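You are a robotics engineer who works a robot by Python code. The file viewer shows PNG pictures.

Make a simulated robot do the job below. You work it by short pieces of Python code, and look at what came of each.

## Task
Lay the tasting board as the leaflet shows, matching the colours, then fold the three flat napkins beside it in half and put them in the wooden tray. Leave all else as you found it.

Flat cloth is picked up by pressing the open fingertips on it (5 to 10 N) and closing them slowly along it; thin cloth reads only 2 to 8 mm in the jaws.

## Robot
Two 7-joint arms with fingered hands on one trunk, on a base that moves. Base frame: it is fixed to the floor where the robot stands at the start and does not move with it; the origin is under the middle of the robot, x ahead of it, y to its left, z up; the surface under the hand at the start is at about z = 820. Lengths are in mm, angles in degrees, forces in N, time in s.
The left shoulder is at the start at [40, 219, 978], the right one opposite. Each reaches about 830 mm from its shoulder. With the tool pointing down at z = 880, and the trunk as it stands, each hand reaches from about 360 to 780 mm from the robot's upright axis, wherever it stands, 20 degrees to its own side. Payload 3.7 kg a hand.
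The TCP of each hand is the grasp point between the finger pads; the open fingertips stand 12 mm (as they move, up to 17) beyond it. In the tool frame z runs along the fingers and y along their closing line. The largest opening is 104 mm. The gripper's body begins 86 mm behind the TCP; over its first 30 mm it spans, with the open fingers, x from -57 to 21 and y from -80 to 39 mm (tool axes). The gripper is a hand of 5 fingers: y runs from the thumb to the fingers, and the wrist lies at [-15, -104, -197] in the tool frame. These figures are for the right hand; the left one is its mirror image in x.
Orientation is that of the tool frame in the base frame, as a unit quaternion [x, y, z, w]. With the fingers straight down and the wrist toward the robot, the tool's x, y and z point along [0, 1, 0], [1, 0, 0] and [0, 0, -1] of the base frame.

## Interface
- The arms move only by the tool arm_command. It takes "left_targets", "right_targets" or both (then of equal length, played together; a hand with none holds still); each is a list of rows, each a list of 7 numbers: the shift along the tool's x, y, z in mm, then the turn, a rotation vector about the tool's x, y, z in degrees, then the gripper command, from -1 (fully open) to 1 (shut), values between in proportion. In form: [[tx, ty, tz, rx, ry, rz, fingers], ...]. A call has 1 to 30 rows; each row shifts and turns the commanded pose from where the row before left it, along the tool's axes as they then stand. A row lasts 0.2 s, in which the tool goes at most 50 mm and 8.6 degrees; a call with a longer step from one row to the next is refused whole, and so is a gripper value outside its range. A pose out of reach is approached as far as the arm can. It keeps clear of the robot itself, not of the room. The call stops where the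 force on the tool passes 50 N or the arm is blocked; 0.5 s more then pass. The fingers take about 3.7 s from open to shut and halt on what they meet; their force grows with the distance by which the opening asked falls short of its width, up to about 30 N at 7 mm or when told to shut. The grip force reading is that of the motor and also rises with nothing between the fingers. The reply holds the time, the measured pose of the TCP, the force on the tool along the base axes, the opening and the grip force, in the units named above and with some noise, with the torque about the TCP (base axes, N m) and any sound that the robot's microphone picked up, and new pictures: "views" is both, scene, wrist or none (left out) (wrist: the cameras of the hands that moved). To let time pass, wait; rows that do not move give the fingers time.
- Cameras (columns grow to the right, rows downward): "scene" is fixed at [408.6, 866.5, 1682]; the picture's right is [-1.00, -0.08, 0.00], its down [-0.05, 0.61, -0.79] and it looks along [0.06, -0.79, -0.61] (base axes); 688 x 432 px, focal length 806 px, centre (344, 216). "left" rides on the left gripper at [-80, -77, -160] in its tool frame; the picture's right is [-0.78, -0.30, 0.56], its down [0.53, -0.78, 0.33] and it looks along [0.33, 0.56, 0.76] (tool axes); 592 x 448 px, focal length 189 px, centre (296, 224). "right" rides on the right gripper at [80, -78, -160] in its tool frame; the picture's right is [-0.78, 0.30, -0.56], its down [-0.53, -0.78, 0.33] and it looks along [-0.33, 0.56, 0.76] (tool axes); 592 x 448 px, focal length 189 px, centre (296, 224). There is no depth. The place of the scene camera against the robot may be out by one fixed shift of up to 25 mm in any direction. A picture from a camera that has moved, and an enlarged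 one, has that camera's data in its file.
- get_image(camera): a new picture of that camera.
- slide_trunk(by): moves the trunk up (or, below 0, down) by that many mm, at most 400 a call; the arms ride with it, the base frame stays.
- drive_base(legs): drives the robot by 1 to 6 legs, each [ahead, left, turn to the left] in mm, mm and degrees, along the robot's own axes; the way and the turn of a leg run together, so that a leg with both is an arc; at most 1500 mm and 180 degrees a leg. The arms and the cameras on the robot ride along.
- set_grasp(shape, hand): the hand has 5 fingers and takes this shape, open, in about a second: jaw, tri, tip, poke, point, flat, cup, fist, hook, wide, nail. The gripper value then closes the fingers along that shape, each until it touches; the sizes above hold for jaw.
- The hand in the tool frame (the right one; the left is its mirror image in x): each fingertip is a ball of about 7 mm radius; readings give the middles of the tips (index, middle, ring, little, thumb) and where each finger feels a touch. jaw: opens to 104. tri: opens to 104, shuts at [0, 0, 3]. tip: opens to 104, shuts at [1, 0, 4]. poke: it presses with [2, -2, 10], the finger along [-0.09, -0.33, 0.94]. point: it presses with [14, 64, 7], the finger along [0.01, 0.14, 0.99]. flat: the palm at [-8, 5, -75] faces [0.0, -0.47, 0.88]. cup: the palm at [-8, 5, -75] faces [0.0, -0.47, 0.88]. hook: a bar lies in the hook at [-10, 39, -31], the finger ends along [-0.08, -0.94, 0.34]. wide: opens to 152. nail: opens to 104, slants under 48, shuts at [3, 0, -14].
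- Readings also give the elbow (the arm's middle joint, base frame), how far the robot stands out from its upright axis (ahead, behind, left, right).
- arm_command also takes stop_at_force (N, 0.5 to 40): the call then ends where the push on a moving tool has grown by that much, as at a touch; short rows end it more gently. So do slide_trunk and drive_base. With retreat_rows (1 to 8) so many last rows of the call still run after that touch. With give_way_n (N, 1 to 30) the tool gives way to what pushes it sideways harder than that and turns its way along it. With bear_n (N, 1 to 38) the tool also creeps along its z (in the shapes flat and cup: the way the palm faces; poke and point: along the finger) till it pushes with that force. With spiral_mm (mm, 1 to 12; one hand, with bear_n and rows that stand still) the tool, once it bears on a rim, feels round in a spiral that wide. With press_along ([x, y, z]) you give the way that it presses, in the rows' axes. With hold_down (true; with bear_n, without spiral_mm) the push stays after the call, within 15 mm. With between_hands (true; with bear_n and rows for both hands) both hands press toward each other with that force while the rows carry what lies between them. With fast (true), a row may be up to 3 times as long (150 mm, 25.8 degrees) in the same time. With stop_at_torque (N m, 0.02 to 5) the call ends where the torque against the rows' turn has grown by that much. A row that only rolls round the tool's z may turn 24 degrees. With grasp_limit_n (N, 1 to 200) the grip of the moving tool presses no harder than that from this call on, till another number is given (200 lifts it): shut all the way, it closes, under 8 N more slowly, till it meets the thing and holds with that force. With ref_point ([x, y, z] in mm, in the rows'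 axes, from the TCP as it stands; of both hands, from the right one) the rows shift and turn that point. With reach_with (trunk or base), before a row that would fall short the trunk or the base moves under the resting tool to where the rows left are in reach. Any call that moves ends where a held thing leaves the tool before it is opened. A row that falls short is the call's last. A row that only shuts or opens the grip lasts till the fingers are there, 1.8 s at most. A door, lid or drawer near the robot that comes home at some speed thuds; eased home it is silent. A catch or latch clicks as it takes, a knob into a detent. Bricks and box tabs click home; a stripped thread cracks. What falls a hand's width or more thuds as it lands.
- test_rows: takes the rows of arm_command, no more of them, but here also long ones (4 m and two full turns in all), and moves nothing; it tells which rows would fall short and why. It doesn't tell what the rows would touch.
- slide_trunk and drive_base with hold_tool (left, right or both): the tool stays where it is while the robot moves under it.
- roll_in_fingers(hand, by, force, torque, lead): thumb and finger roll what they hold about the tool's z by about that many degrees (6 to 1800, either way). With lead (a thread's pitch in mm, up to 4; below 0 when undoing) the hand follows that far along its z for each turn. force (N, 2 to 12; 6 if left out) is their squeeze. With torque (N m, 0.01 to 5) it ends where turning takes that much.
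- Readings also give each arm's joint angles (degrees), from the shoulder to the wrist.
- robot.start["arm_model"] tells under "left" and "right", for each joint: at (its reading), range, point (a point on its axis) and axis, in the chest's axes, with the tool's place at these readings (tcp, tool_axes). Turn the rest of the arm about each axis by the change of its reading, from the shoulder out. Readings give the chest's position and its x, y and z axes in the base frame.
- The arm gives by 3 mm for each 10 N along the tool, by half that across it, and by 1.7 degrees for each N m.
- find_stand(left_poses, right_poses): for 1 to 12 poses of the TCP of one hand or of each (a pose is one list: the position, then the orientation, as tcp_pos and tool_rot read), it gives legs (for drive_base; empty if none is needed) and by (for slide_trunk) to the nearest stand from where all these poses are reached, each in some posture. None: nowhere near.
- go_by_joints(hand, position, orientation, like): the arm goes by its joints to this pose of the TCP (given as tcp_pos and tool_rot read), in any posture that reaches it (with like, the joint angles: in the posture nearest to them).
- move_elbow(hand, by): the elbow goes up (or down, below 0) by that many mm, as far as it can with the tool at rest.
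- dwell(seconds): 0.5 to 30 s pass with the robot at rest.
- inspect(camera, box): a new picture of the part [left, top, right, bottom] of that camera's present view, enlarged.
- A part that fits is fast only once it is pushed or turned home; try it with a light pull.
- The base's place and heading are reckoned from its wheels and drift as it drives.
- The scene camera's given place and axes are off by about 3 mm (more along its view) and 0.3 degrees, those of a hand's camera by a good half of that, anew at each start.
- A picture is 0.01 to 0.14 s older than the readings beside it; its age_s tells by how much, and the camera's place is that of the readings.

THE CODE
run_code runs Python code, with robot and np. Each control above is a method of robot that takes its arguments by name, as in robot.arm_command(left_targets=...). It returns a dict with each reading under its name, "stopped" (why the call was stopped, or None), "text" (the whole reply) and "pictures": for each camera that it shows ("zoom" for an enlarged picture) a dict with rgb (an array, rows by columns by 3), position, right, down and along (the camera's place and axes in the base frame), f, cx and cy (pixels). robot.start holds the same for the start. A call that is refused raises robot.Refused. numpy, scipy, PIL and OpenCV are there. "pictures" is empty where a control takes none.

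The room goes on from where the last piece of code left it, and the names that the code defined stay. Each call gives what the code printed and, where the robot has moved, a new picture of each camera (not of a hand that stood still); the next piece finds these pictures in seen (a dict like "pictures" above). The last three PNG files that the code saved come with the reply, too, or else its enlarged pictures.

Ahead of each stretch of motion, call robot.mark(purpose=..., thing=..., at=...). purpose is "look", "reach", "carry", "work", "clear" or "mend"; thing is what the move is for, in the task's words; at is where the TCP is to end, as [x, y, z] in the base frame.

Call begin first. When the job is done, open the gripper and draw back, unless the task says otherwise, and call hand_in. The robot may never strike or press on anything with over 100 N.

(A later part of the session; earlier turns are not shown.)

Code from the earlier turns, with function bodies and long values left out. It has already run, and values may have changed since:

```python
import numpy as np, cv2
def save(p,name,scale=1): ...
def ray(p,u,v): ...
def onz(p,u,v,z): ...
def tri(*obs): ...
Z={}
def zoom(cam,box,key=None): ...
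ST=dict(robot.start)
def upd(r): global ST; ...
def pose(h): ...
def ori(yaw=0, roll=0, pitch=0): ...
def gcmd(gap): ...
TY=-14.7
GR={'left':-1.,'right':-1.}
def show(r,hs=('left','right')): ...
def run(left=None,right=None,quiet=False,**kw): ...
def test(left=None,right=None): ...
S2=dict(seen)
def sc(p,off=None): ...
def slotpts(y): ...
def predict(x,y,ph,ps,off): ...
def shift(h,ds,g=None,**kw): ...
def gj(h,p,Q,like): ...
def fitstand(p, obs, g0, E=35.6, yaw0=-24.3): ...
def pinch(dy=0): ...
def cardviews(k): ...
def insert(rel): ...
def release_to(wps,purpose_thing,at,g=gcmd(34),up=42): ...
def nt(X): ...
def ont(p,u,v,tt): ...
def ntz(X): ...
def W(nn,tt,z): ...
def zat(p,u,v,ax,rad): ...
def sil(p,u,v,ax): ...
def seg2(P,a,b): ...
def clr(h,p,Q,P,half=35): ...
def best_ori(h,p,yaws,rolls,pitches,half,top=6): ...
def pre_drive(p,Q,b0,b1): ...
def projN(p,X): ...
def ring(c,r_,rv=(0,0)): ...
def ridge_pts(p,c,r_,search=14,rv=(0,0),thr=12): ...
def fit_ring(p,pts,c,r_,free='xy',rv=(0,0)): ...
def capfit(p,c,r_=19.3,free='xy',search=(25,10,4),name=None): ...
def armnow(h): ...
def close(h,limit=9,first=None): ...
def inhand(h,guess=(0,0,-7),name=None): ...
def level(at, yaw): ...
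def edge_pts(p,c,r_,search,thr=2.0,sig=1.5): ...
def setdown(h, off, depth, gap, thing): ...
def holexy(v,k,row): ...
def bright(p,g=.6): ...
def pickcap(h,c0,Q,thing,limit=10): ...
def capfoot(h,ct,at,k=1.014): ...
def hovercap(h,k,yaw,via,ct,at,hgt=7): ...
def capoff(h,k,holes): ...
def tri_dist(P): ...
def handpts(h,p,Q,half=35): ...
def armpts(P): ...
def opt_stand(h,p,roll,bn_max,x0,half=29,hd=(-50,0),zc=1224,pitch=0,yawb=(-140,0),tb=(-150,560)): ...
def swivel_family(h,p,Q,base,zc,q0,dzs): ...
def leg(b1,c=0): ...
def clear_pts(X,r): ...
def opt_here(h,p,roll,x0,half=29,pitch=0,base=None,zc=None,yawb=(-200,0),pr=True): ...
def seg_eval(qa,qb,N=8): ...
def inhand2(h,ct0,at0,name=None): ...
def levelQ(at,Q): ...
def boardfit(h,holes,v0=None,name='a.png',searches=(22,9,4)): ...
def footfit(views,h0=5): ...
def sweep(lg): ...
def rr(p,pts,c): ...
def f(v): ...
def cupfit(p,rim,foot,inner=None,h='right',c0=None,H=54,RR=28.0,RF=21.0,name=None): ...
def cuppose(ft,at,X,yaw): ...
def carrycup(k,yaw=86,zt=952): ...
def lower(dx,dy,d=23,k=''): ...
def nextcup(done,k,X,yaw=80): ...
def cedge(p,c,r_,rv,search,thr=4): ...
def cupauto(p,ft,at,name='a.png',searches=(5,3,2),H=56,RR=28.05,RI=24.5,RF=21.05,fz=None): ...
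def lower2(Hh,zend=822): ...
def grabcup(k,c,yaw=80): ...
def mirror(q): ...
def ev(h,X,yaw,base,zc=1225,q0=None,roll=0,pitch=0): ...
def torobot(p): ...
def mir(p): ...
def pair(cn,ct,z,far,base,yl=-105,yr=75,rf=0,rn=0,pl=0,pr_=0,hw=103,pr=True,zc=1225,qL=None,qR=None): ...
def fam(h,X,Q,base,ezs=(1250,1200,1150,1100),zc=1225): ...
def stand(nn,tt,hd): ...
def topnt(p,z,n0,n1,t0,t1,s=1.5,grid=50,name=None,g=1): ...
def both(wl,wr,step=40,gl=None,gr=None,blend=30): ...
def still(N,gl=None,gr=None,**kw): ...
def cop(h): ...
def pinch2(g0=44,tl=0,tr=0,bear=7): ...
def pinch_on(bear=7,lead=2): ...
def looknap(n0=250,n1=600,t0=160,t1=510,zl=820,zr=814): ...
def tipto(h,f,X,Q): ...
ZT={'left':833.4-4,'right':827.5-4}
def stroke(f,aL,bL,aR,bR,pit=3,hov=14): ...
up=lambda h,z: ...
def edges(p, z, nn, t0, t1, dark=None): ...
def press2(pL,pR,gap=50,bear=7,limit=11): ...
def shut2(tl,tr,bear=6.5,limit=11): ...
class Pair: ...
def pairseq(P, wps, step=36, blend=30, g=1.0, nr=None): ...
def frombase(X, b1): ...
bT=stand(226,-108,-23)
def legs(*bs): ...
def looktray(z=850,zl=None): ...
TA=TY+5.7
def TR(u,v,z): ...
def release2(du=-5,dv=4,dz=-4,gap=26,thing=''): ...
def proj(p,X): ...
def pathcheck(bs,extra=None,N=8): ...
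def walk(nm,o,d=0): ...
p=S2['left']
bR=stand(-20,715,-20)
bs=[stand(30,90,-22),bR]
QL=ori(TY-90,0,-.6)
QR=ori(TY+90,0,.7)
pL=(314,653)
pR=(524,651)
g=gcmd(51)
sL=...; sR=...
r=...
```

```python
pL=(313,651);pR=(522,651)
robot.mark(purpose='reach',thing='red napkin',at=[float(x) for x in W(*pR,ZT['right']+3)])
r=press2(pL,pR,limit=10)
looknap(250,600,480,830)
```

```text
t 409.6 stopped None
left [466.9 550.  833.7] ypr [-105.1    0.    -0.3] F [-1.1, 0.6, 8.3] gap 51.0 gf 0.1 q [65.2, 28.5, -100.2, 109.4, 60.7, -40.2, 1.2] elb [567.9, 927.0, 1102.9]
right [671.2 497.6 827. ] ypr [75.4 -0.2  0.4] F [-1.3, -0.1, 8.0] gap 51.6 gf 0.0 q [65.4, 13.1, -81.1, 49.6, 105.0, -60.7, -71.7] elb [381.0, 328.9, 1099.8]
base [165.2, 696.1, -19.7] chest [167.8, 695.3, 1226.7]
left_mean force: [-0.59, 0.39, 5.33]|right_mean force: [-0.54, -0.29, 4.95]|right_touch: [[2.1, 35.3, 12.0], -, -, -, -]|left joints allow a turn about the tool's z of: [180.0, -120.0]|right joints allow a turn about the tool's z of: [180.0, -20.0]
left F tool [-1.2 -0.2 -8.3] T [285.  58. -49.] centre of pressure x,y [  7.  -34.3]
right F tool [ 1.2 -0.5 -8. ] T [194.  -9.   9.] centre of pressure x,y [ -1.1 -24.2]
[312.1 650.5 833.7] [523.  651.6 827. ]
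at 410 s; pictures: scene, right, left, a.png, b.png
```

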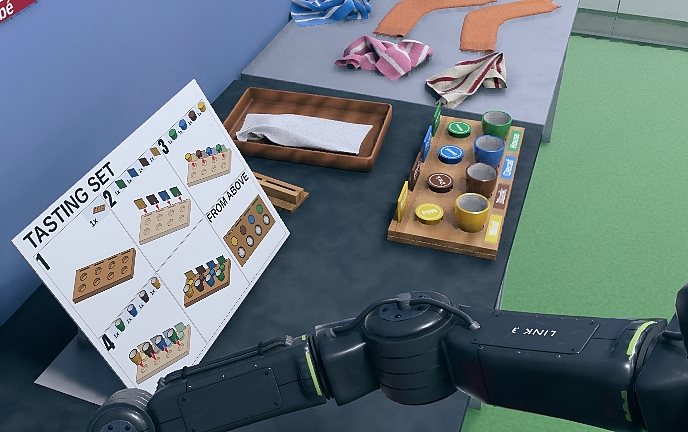

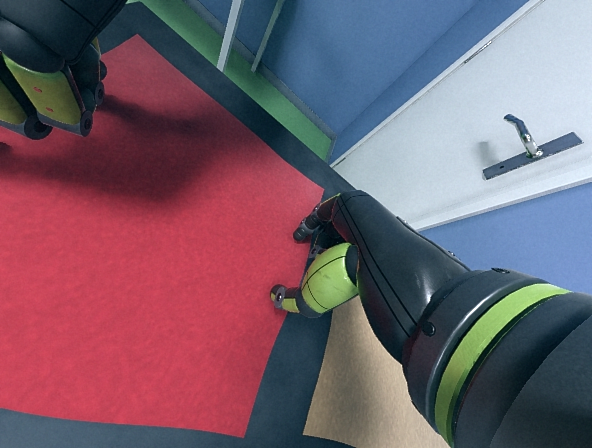

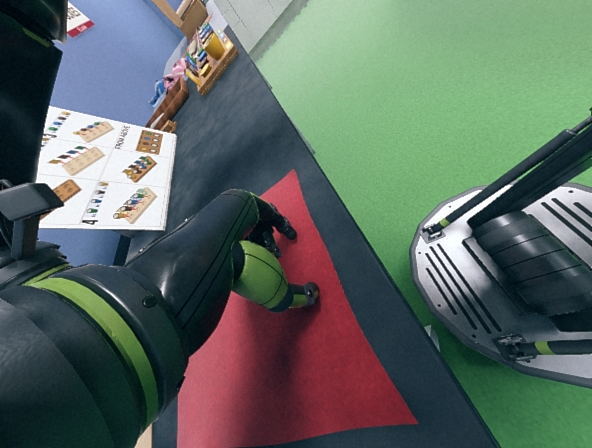

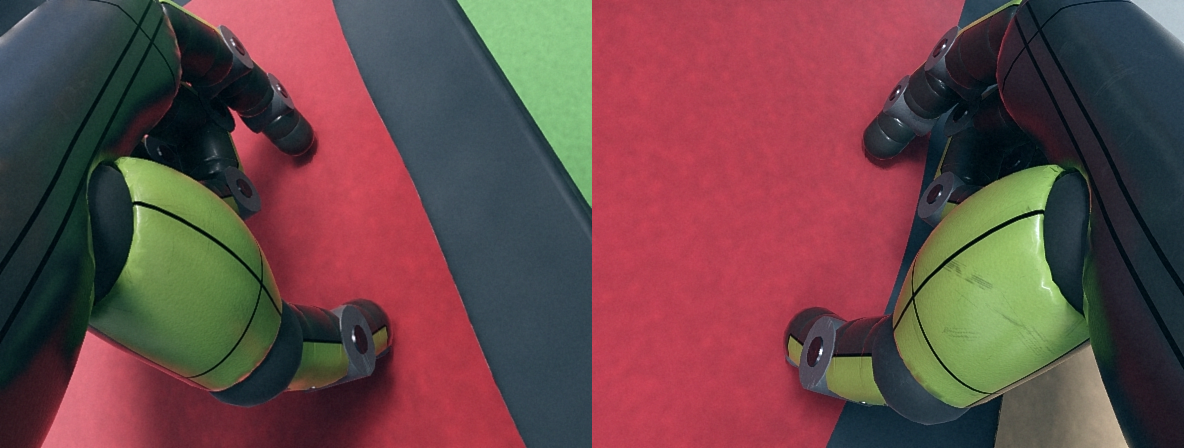

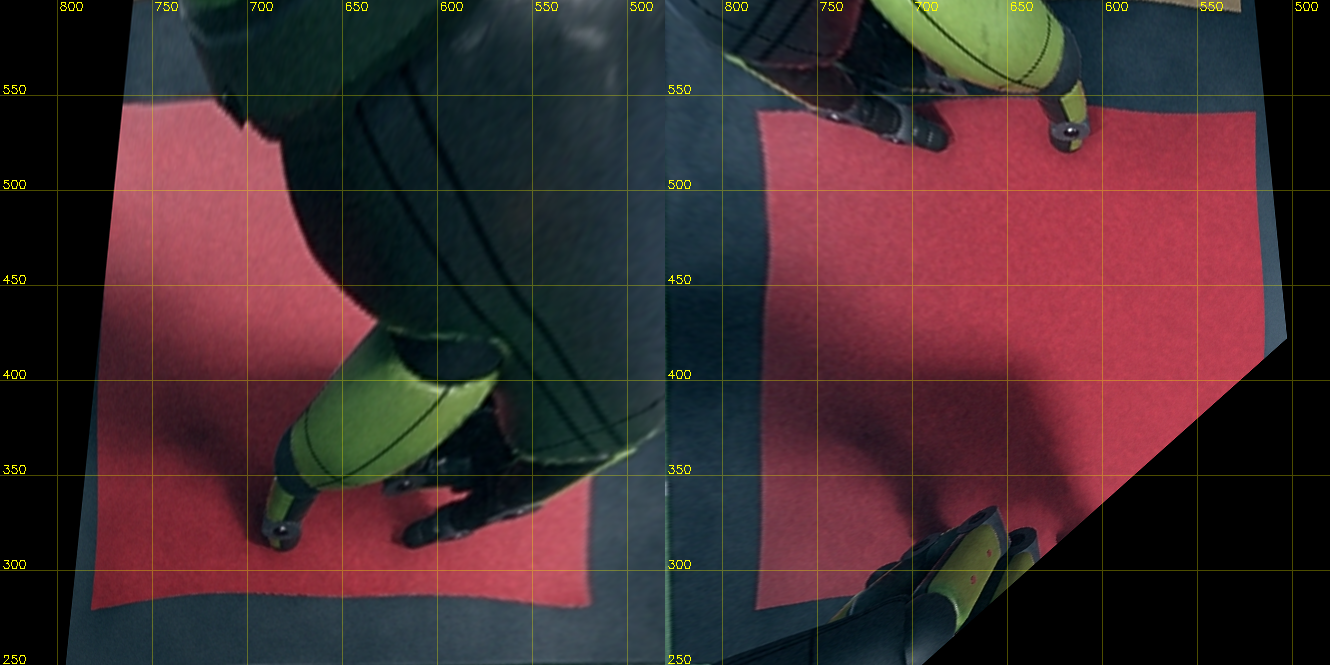

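```python
g=GR['left']
robot.mark(purpose='work',thing='red napkin',at=[float(x) for x in pose('right')[0]])
L=[[0,0,0,.6,0,0,g]]+[[0,0,0,0,0,0,g]]*2;R=[[0,0,0,.35,0,0,g]]+[[0,0,0,0,0,0,g]]*2
r=upd(robot.arm_command(left_targets=L,right_targets=R,bear_n=7));show(r);cop('left');cop('right')
```

```text
t 410.6 stopped None
left [467.6 549.2 833.2] ypr [-105.1    0.1   -0.5] F [0.4, 0.6, 6.5] gap 51.0 gf 0.0 q [65.1, 28.4, -100.1, 109.4, 60.3, -40.2, 1.4] elb [567.9, 925.9, 1102.9]
right [670.7 497.5 827. ] ypr [75.4 -0.2  0.4] F [-1.2, -1.0, 6.9] gap 51.3 gf 0.1 q [65.4, 13.4, -81.1, 50.1, 104.8, -60.6, -71.3] elb [380.0, 327.9, 1100.1]
base [165.3, 696.1, -19.7] chest [168.7, 695.2, 1226.8]
left_mean force: [0.09, 0.57, 6.65]|right_mean force: [-1.12, -0.78, 6.65]|right_touch: [[3.1, 34.5, 12.2], -, -, -, -]|left joints allow a turn about the tool's z of: [180.0, -120.0]|right joints allow a turn about the tool's z of: [180.0, -20.0]
left F tool [ 0.2 -0.6 -6.5] T [-152.   52.  -70.] centre of pressure x,y [ 8.  23.3]
right F tool [ 0.9 -1.3 -6.9] T [187.   3.  -1.] centre of pressure x,y [  0.4 -27.1]
at 411 s; pictures: scene
```

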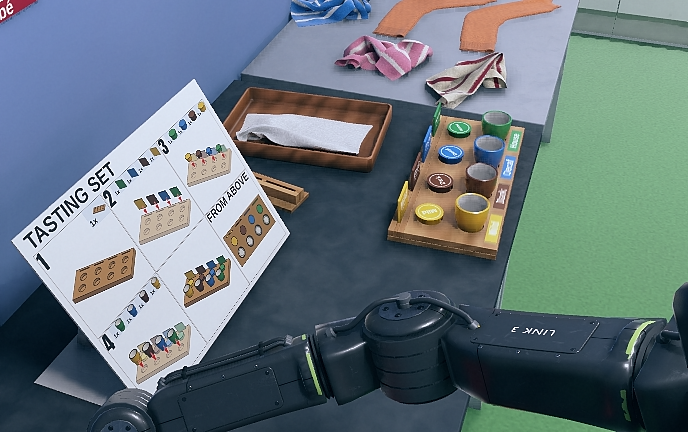

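```python
r=shut2(-.25,.25,bear=6,limit=10)
if ST['left_finger_gap']>6 or ST['right_finger_gap']>6:
    r=upd(robot.dwell(seconds=1.5));show(r)
looknap(250,600,480,830)
```

```text
t 411.9 stopped None
left [467.1 548.6 832.3] ypr [-105.1   -0.    -0.6] F [0.5, 1.6, 6.3] gap 31.9 gf 10.7 q [65.0, 28.4, -100.1, 109.3, 60.4, -40.0, 1.2] elb [568.0, 925.9, 1101.8]
right [671.4 498.9 828. ] ypr [75.4 -0.3  0.7] F [0.2, 0.9, 6.8] gap 32.2 gf 0.0 q [65.5, 13.3, -81.3, 50.3, 104.7, -60.4, -71.1] elb [381.0, 328.9, 1100.0]
base [165.2, 696.1, -19.7] chest [168.6, 694.8, 1226.8]
left_mean force: [-0.53, -1.05, 5.48]|right_mean force: [-0.72, 0.75, 6.84]|right_touch: [[2.3, 30.2, 12.8], -, -, -, -]|left joints allow a turn about the tool's z of: [180.0, -120.0]|right joints allow a turn about the tool's z of: [180.0, -20.0]
left F tool [ 0.1 -1.6 -6.3] T [ 57.  58. -59.] centre of pressure x,y [ 9.2 -9. ]
right F tool [-0.   0.8 -6.8] T [-140.   57.   10.] centre of pressure x,y [ 8.4 20.6]
[[-0.9, 17.1, 1.9], [-0.7, -17.1, 0.6]] [[-0.5, 27.3, 4.1], [0.6, -25.6, 4.4]]
t 413.4 stopped None
left [467.3 550.9 832.9] ypr [-105.1    0.    -0.2] F [0.1, 3.3, 7.2] gap 12.5 gf 10.3 q [65.2, 28.5, -100.2, 109.4, 60.6, -40.4, 1.2] elb [568.0, 926.1, 1103.2]
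right [670.8 498.6 827.6] ypr [75.4 -0.3  0.8] F [-1.3, 0.1, 5.9] gap 9.3 gf 10.6 q [65.5, 13.3, -81.3, 50.2, 104.5, -60.4, -71.0] elb [381.0, 328.9, 1100.0]
base [165.2, 696.1, -19.7] chest [168.2, 695.9, 1226.9]
left_mean force: [-0.05, 2.83, 6.46]|right_mean force: [-0.56, 1.03, 7.4]
at 414 s; pictures: scene, right, left, a.png, b.png
```

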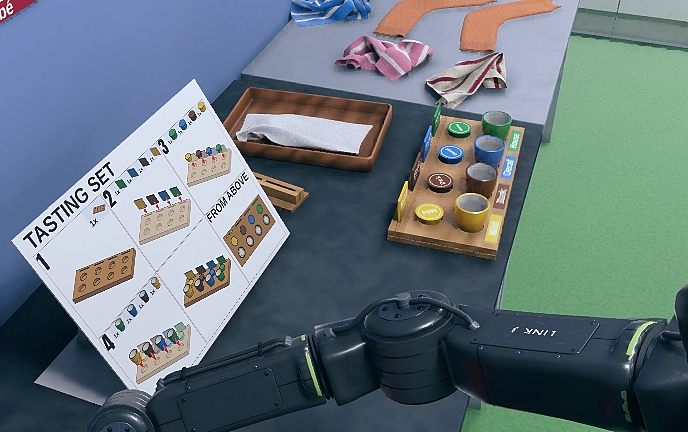

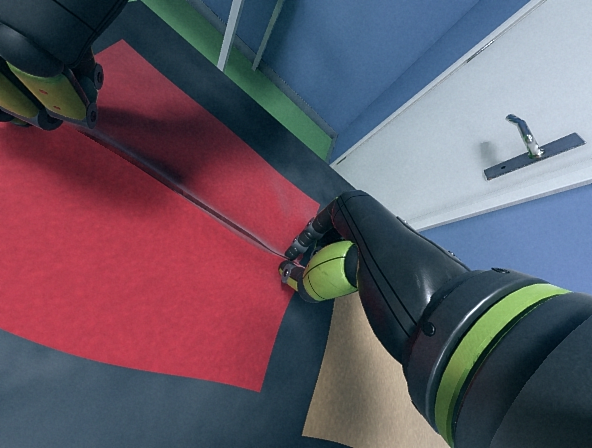

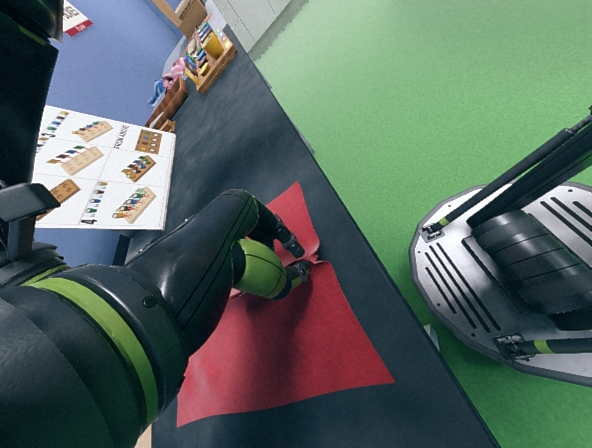

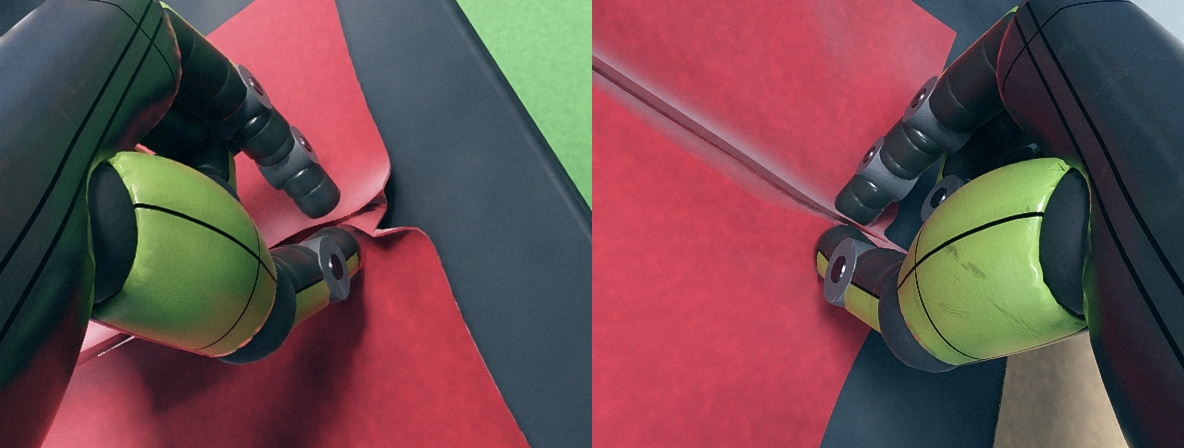

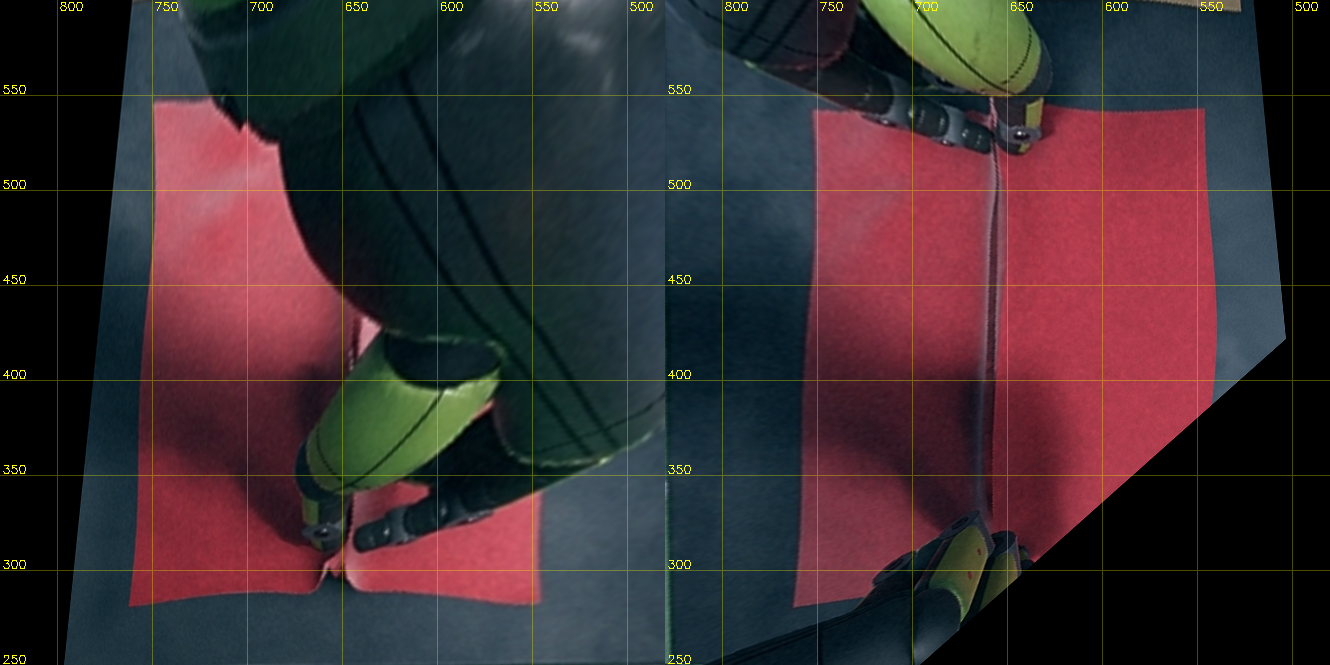

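```python
robot.mark(purpose='work',thing='red napkin',at=[float(x) for x in pose('right')[0]+[0,0,32]])
P=Pair();sL,sR=pairseq(P,[(P.c,P.a,0),(P.c+[0,0,32],P.a,0)],nr=4)
r=run(left=sL,right=sR,grasp_limit_n=8)
looknap(250,600,480,830)
```

```text
t 415.1 stopped None
left [467.5 550.6 861.9] ypr [-104.9    0.    -0.2] F [-0.4, 0.0, -0.4] gap 10.7 gf 8.0 q [67.9, 29.4, -98.4, 113.0, 62.5, -43.3, 2.9] elb [573.0, 929.1, 1117.1]
right [670.8 497.1 856.1] ypr [75.3 -0.3  0.9] F [-0.2, -0.1, 0.1] gap 4.6 gf 8.2 q [67.8, 15.7, -80.8, 55.7, 103.6, -61.9, -66.4] elb [379.1, 314.8, 1112.9]
base [165.2, 696.1, -19.7] chest [169.9, 694.5, 1226.6]
left joints allow a turn about the tool's z of: [180.0, -100.0]|right joints allow a turn about the tool's z of: [180.0, -30.0]
at 415 s; pictures: scene, right, left, a.png, b.png
```

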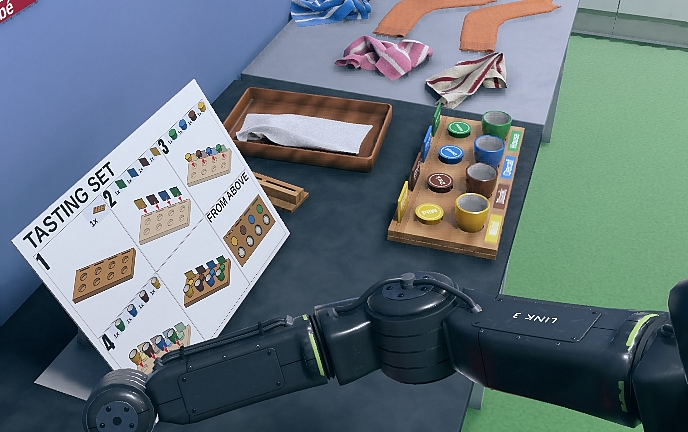

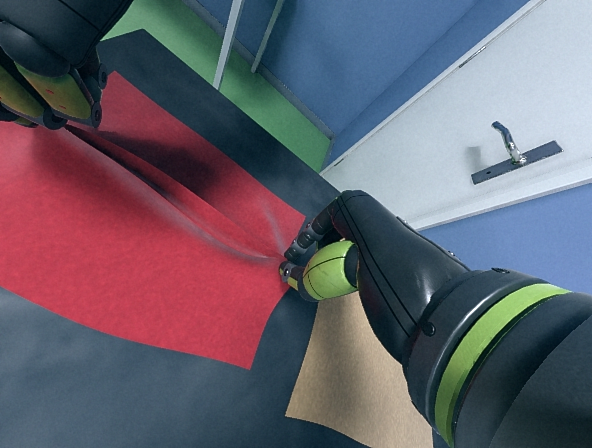

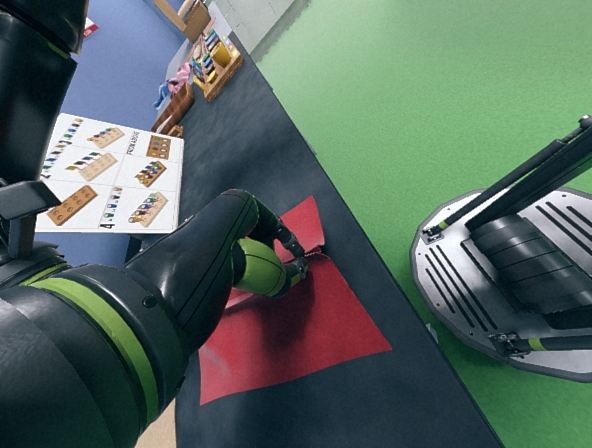

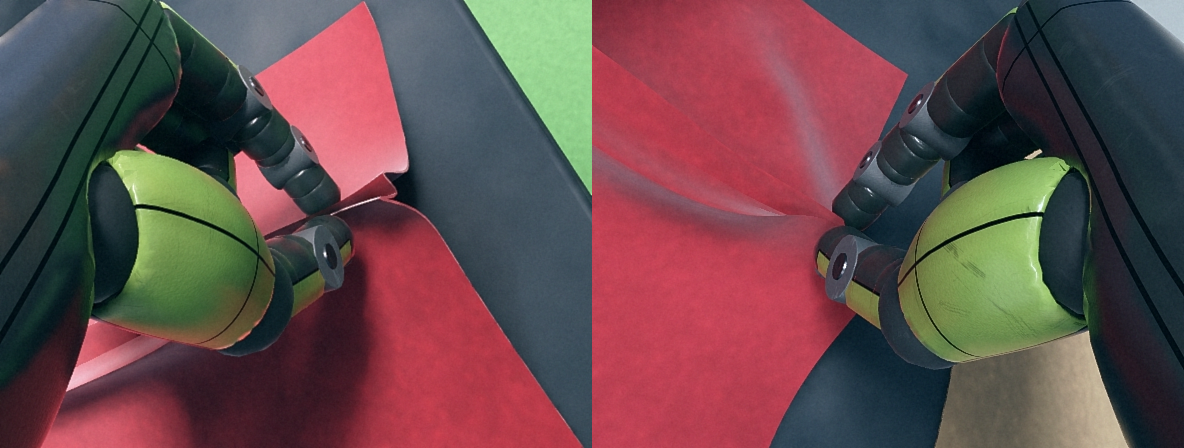

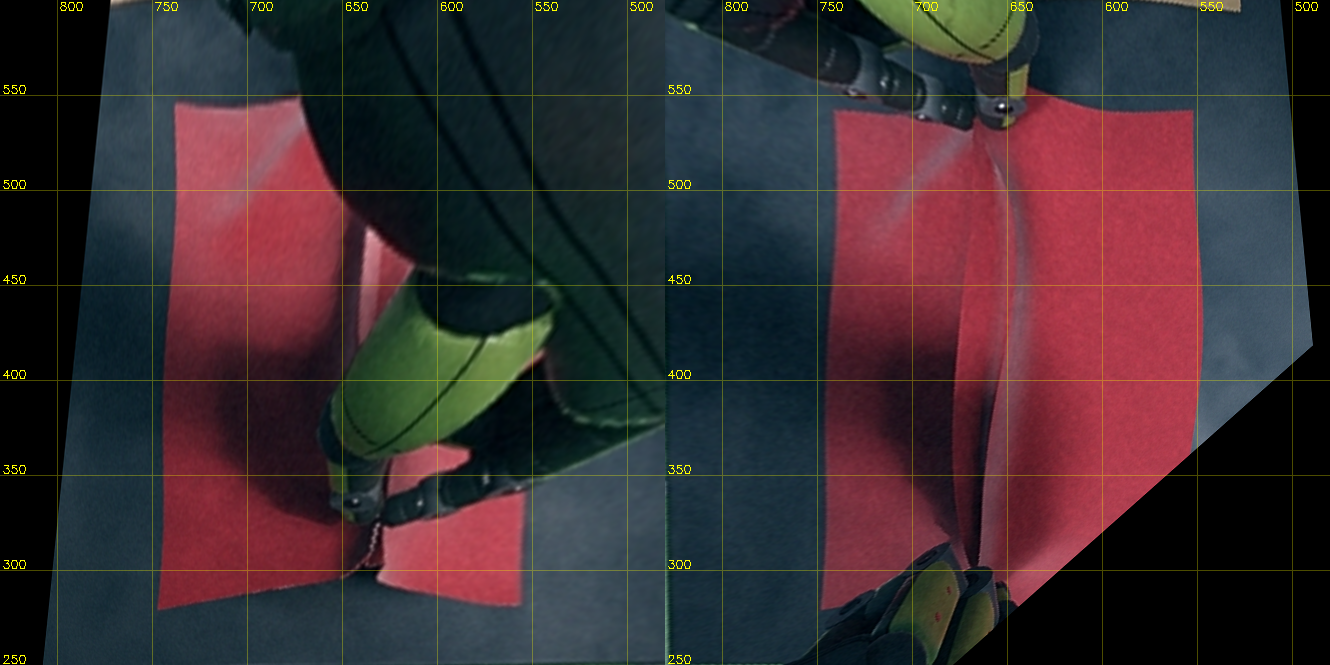

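```python
P=Pair();C,da=frombase(W(680,-385,1042),bT);print(ntz(P.c),ntz(C),P.a,TA+da)
sL,sR=pairseq(P,[(P.c,P.a,0),(P.c+[0,0,125],P.a,4),(C,TA+da,10)],step=32,blend=40)
r=test(left=sL,right=sR)
for h,s in(('left',sL),('right',sR)):
    print(h,[round(clear_pts(*handpts(h,x[0],x[1],5))['leaf']) for x in s])
if 'every row' in r['text']:
    robot.mark(purpose='carry',thing='red napkin',at=[float(x) for x in sR[-1][0]])
    r=run(left=sL,right=sR,grasp_limit_n=6);armnow('right');armnow('left')
```

```text
[417.6 651.1 859. ] [ 452.3  464.8 1042. ] -14.743562836470739 -5.699999999999999
TEST every row is in reach
left fingertips at the last pose, as now bent (base frame): [[449.0, 339.0, 1043.0], [459.0, 347.0, 1104.0], [477.0, 348.0, 1111.0], [488.0, 347.0, 1116.0], [452.0, 352.0, 1043.0]]
right fingertips at the last pose, as now bent (base frame): [[660.0, 330.0, 1035.0], [658.0, 323.0, 1098.0], [673.0, 321.0, 1108.0], [684.0, 319.0, 1114.0], [659.0, 315.0, 1037.0]]
left [360, 370, 381, 391, 388, 374, 360, 348, 338, 330, 325, 324]
right [217, 230, 243, 254, 254, 239, 224, 210, 198, 184, 176, 172]
t 418.5 stopped None
left [ 450.8  344.8 1044. ] ypr [-95.8   0.1   0. ] F [0.1, 0.2, -0.2] gap 6.1 gf 5.8 q [89.2, -6.1, -85.6, 84.3, 78.4, -58.5, 16.8] elb [554.9, 732.0, 1221.0]
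right [ 661.2  324.5 1039.1] ypr [84.5 -9.9  1.1] F [-0.5, -0.1, -0.2] gap 3.5 gf 5.8 q [83.7, 32.3, -72.3, 56.2, 111.7, -84.6, -84.4] elb [339.1, 238.1, 1200.0]
base [165.2, 696.1, -19.7] chest [169.7, 692.3, 1223.7]
left joints allow a turn about the tool's z of: [60.0, -70.0]|right joints allow a turn about the tool's z of: [110.0, -40.0]
clear: hand leaf 173 strut 216 wall 334 | arm leaf 213 strut 241 wall 327 elbow ntz [ 271.  315. 1199.]
clear: hand leaf 323 strut 347 wall 527 | arm leaf 422 strut 461 wall 516 elbow ntz [ 355.  848. 1220.]
at 419 s; pictures: scene, right, left
```

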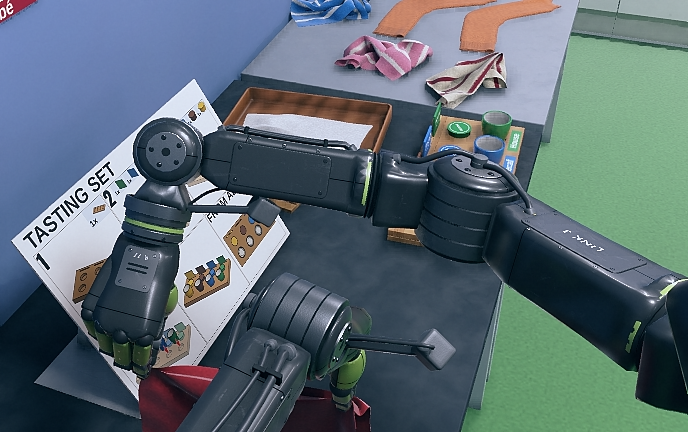

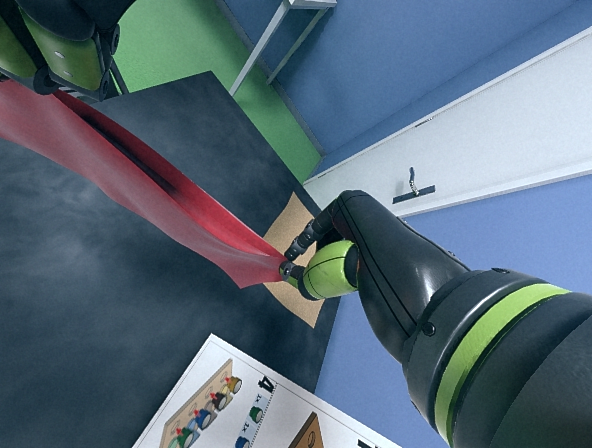

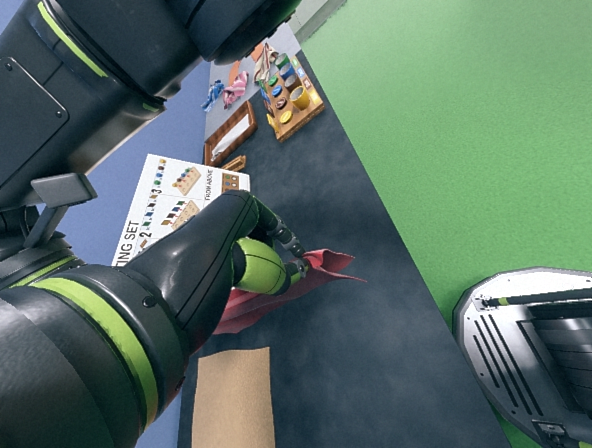

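```python
def clothpts():
    P=Pair();u=(P.pr-P.pl);u[2]=0;u/=np.linalg.norm(u);v=np.array([-u[1],u[0],0])
    return np.array([P.c+a*u+b_*v-[0,0,c] for a in(-135,0,135) for b_ in(-20,20) for c in(0,60,135)])
bs=[stand(55,140,-21.5),bT]
pathcheck(bs,clothpts(),N=7)
```

```text
[ -4. 620.] -20 leg 330  | left hand lf 309 w 515 | left arm lf 388 w 502 | right hand lf 139 w 321 | right arm lf 201 w 315 | cloth lf 57 w 329
[  9. 524.] -20 leg 369  | left hand lf 296 w 504 | left arm lf 372 w 489 | right hand lf 126 w 310 | right arm lf 189 w 304 | cloth lf 44 w 317
[ 21. 428.] -21 leg 426  | left hand lf 283 w 493 | left arm lf 358 w 476 | right hand lf 114 w 299 | right arm lf 179 w 294 | cloth lf 31 w 306
[ 33. 332.] -21 leg 496  | left hand lf 271 w 483 | left arm lf 326 w 464 | right hand lf 101 w 288 | right arm lf 169 w 284 | cloth lf 19 w 296
[ 44. 236.] -21 leg 574  | left hand lf 262 w 473 | left arm lf 309 w 452 | right hand lf 89 w 278 | right arm lf 178 w 275 | cloth lf 8 w 286
[ 55. 140.] -22 leg 657  | left hand lf 281 w 464 | left arm lf 296 w 440 | right hand lf 99 w 268 | right arm lf 225 w 266 | cloth lf 55 w 277
[84. 99.] -22 leg 686  | left hand lf 282 w 436 | left arm lf 269 w 411 | right hand lf 112 w 241 | right arm lf 244 w 238 | cloth lf 98 w 249
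[113.  58.] -22 leg 717  | left hand lf 286 w 409 | left arm lf 242 w 382 | right hand lf 141 w 213 | right arm lf 270 w 211 | cloth lf 141 w 222
[141.  17.] -22 leg 750  | left hand lf 286 w 382 | left arm lf 215 w 353 | right hand lf 179 w 185 | right arm lf 302 w 184 | cloth lf 185 w 194
[170. -25.] -22 leg 786  | left hand lf 290 w 355 | left arm lf 189 w 324 | right hand lf 217 w 158 | right arm lf 338 w 157 | cloth lf 230 w 167
[198. -66.] -23 leg 823  | left hand lf 301 w 328 | left arm lf 165 w 295 | right hand lf 259 w 131 | right arm lf 377 w 131 | cloth lf 277 w 140
[ 226. -108.] -23 leg 861  | left hand lf 320 w 301 | left arm lf 141 w 266 | right hand lf 303 w 104 | right arm lf 418 w 104 | cloth lf 324 w 113
at 419 s; pictures: none, as the robot has not moved
```

```python
bs=[stand(0,175,-21.5),bT]
pathcheck(bs,clothpts(),N=6)
robot.mark(purpose='carry',thing='red napkin',at=[float(x) for x in W(783,-370,1040)])
r=upd(robot.drive_base(legs=legs(*bs)));show(r)
print(ntz(pose('left')[0]),ntz(pose('right')[0]))
pl,pr=looktray()
save(bright(zoom('scene',[150,40,470,240],'z3'),1),'a.png')
```

```text
[-12. 607.] -20 leg 343  | left hand lf 316 w 524 | left arm lf 393 w 511 | right hand lf 147 w 330 | right arm lf 207 w 324 | cloth lf 64 w 338
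[ -8. 499.] -20 leg 397  | left hand lf 310 w 522 | left arm lf 386 w 506 | right hand lf 141 w 327 | right arm lf 203 w 322 | cloth lf 59 w 335
[ -5. 391.] -21 leg 471  | left hand lf 306 w 520 | left arm lf 371 w 502 | right hand lf 136 w 325 | right arm lf 199 w 321 | cloth lf 54 w 333
[ -2. 283.] -21 leg 556  | left hand lf 301 w 519 | left arm lf 351 w 498 | right hand lf 131 w 324 | right arm lf 199 w 321 | cloth lf 49 w 332
[  0. 175.] -22 leg 649  | left hand lf 314 w 519 | left arm lf 345 w 495 | right hand lf 132 w 323 | right arm lf 237 w 321 | cloth lf 58 w 332
[ 46. 119.] -22 leg 680  | left hand lf 300 w 475 | left arm lf 303 w 449 | right hand lf 121 w 279 | right arm lf 247 w 277 | cloth lf 80 w 288
[91. 63.] -22 leg 718  | left hand lf 301 w 431 | left arm lf 261 w 403 | right hand lf 145 w 235 | right arm lf 273 w 233 | cloth lf 139 w 243
[136.   6.] -22 leg 762  | left hand lf 296 w 387 | left arm lf 219 w 357 | right hand lf 192 w 191 | right arm lf 313 w 190 | cloth lf 197 w 200
[181. -51.] -23 leg 810  | left hand lf 300 w 344 | left arm lf 178 w 312 | right hand lf 244 w 147 | right arm lf 363 w 147 | cloth lf 259 w 156
[ 226. -108.] -23 leg 861  | left hand lf 320 w 301 | left arm lf 141 w 266 | right hand lf 303 w 104 | right arm lf 418 w 104 | cloth lf 324 w 113
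t 424.7 stopped None
left [ 457.4 -525.7 1044. ] ypr [-99.3   0.    0. ] F [0.1, 0.2, -0.8] gap 6.1 gf 5.4 q [89.2, -6.1, -85.6, 84.4, 78.5, -58.6, 16.8] elb [584.0, -145.0, 1221.0]
right [ 665.7 -558.2 1038.4] ypr [81.1 -9.9  1. ] F [-0.1, -0.2, 0.2] gap 3.8 gf 5.8 q [83.6, 32.5, -72.3, 56.5, 111.7, -84.6, -84.2] elb [338.2, -625.9, 1200.1]
base [193.3, -157.0, -23.3] chest [197.5, -162.5, 1223.7]
[ 575.8 -392.4 1044. ] [ 785.6 -371.  1038.4]
at 426 s; pictures: scene, right, left, b.png, a.png
```

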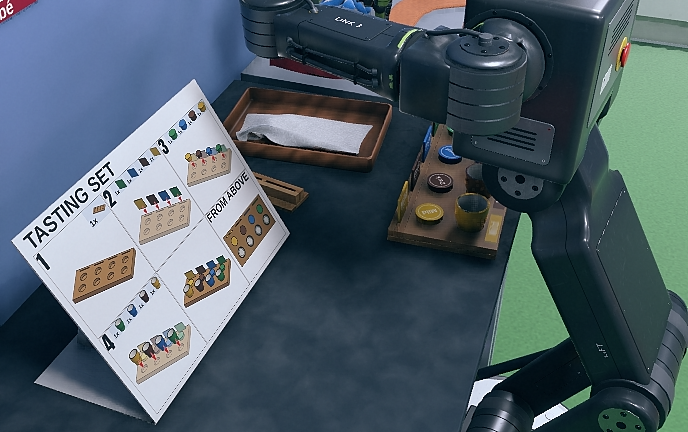

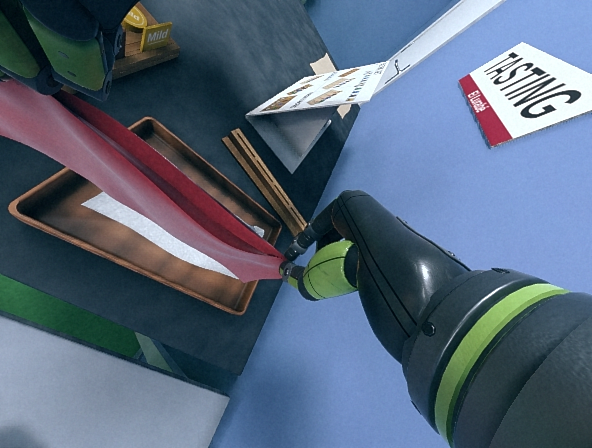

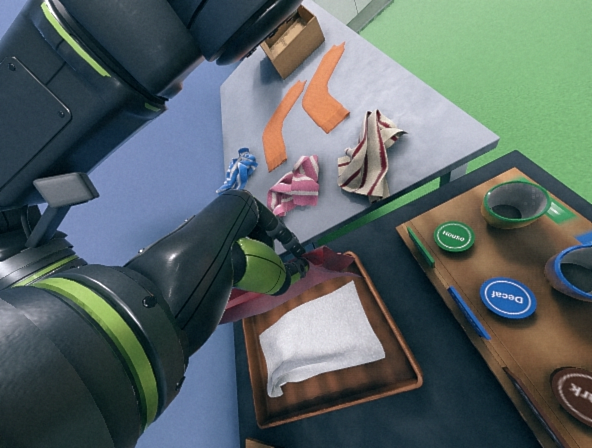

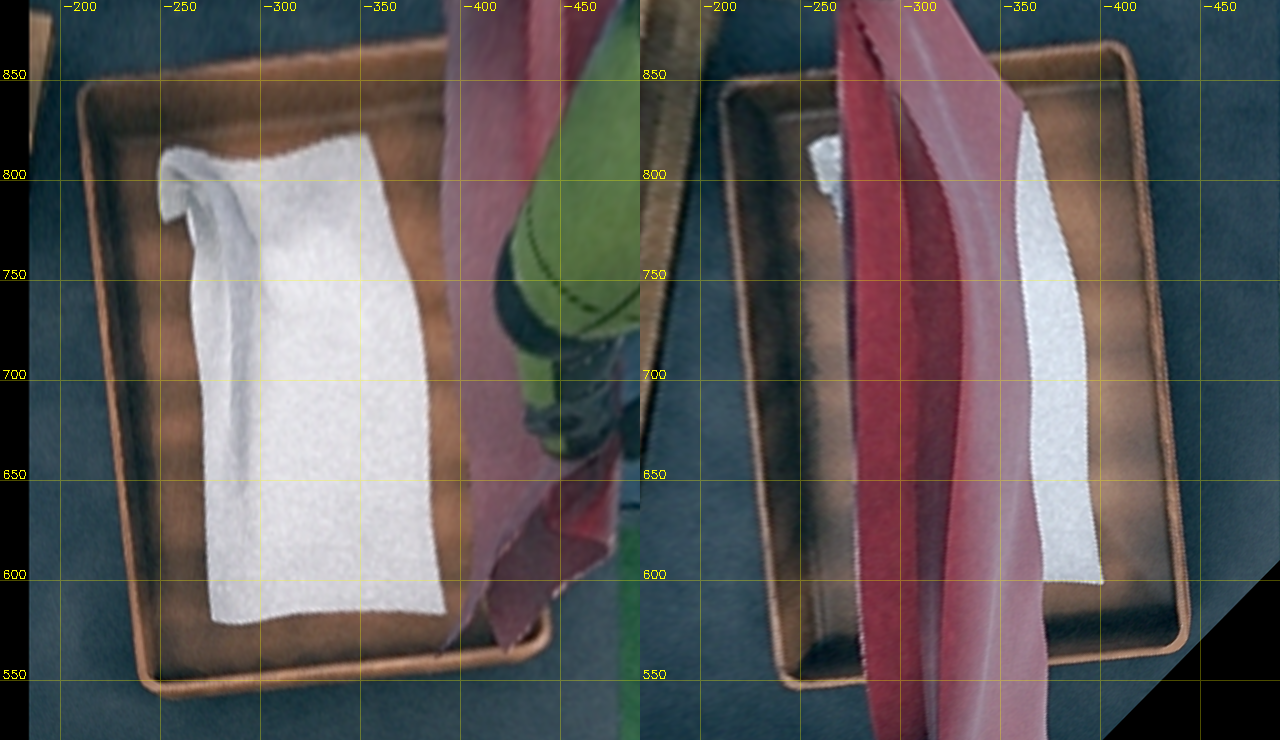

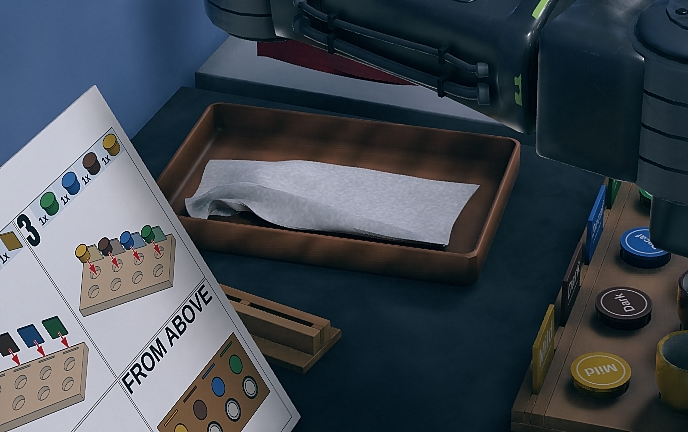

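```python
TC=W(707,-328,0)
a=zoom('right',[130,170,330,320],'z1');b_=zoom('left',[215,215,375,335],'z2')
save(np.hstack([bright(b_,.8),bright(a,.8)]),'a.png')
c=zoom('scene',[240,30,400,130],'z3');save(bright(c,.7),'c.png')
```

```text
at 426 s; pictures: a.png, c.png
```

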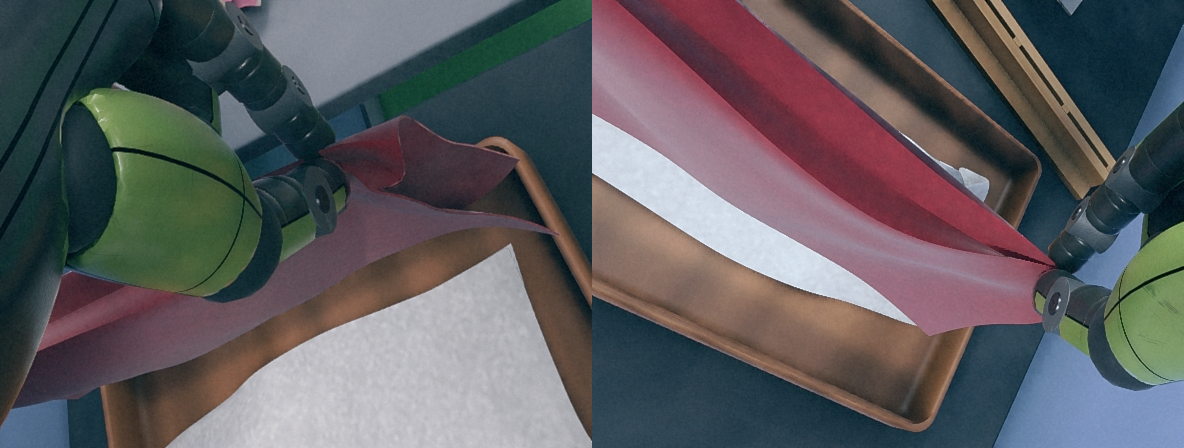

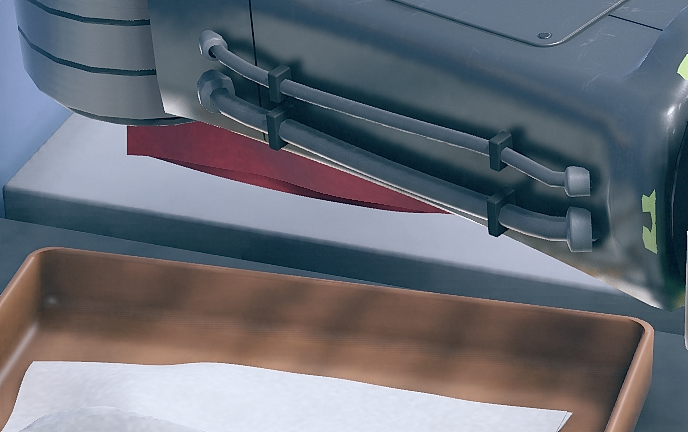

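```python
P=Pair();u_=(P.pr-P.pl);u_[2]=0;u_/=np.linalg.norm(u_);v_=np.array([-u_[1],u_[0],0])
def onplane(p,u,v,off=0):
    o,d=ray(p,u,v);k=((P.c+off*v_-o)@v_)/(d@v_);X=o+k*d-P.c;return np.round([X@u_,X@v_,X[2]])
for uv in[(127,155),(160,162),(300,196),(420,211)]:print('scene',uv,[onplane(sc(Z['z3']),*uv,o) for o in(-12,0,12)])
print('right far corner',[onplane(Z['z1'],336,335,o) for o in(-20,-10,0)])
print('left near corners',[onplane(Z['z2'],557,234,o) for o in(0,10,20)],[onplane(Z['z2'],517,158,o) for o in(-30,-20,-10)])
print(tri((Z['z1'],336,335),(sc(Z['z3']),127,155)))
X=tri((Z['z1'],336,335),(sc(Z['z3']),127,155))[0]-P.c;print(X@u_,X@v_,X[2])
```

```text
scene (127, 155) [array([ 116.,  -12., -111.]), array([ 112.,    0., -105.]), array([108.,  12., -99.])]
scene (160, 162) [array([ 100.,  -12., -113.]), array([  96.,    0., -107.]), array([  92.,   12., -100.])]
scene (300, 196) [array([  32.,  -12., -123.]), array([  29.,    0., -116.]), array([  25.,   12., -109.])]
scene (420, 211) [array([ -25.,  -12., -123.]), array([ -28.,   -0., -117.]), array([ -31.,   12., -110.])]
right far corner [array([ 117.,  -20., -105.]), array([ 138.,  -10., -151.]), array([ 160.,   -0., -196.])]
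left near corners [array([-116.,    0., -205.]), array([-125.,   10., -159.]), array([-133.,   20., -113.])] [array([-124.,  -30., -166.]), array([-130.,  -20., -136.]), array([-135.,  -10., -106.])]
(array([ 676.8, -578.4,  926.9]), [1.3899908512736128, 1.3899908512733157])
119.53806252206779 -18.23068461781099 -114.2794634252391
at 426 s; pictures: none, as the robot has not moved
```

```python
P=Pair();P.roll=10
wp=[(P.c,P.a,10),(TR(-3,-80,995),TA,10),(TR(-3,-79,968),TA,10),(TR(-3,-73,941),TA,10),(TR(-3,-42,918),TA,10)]
sL,sR=pairseq(P,wp,step=16,blend=10)
r=test(left=sL,right=sR)
if 'every row' in r['text']:
    robot.mark(purpose='carry',thing='red napkin',at=[float(x) for x in TR(102,48,850)])
    r=run(left=sL,right=sR);armnow('right');armnow('left')
    a=zoom('right',[110,170,330,336],'z1');b_=zoom('left',[205,195,405,345],'z2')
    save(np.hstack([bright(b_,.8),bright(a,.8)]),'a.png')
    c=zoom('scene',[210,50,410,180],'z3');save(bright(c,.7),'c.png')
```

```text
TEST every row is in reach
left fingertips at the last pose, as now bent (base frame): [[484.0, -527.0, 918.0], [495.0, -520.0, 980.0], [513.0, -520.0, 987.0], [524.0, -522.0, 992.0], [488.0, -514.0, 919.0]]
right fingertips at the last pose, as now bent (base frame): [[694.0, -549.0, 911.0], [692.0, -556.0, 975.0], [707.0, -559.0, 985.0], [718.0, -562.0, 991.0], [693.0, -564.0, 913.0]]
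t 428.7 stopped None
left [ 487.1 -521.1  920.6] ypr [-99.3   0.1   0. ] F [-0.2, -0.2, -0.3] gap 6.1 gf 6.2 q [76.6, -4.2, -93.6, 78.5, 71.0, -48.1, 10.3] elb [582.0, -133.0, 1150.9]
right [ 695.2 -554.5  914.8] ypr [81.2 -9.8  1.2] F [-0.2, -0.1, 0.3] gap 3.8 gf 6.3 q [73.7, 21.6, -71.0, 37.2, 107.3, -78.7, -99.0] elb [373.9, -580.9, 1146.0]
base [193.2, -157.0, -23.3] chest [197.6, -161.5, 1224.3]
left joints allow a turn about the tool's z of: [60.0, -80.0]|right joints allow a turn about the tool's z of: [60.0, -10.0]
clear: hand leaf 300 strut 373 wall 76 | arm leaf 381 strut 471 wall 77 elbow ntz [ 512. -468. 1146.]
clear: hand leaf 261 strut 337 wall 273 | arm leaf 106 strut 120 wall 271 elbow ntz [ 600.   19. 1150.]
at 429 s; pictures: scene, right, left, a.png, c.png
```

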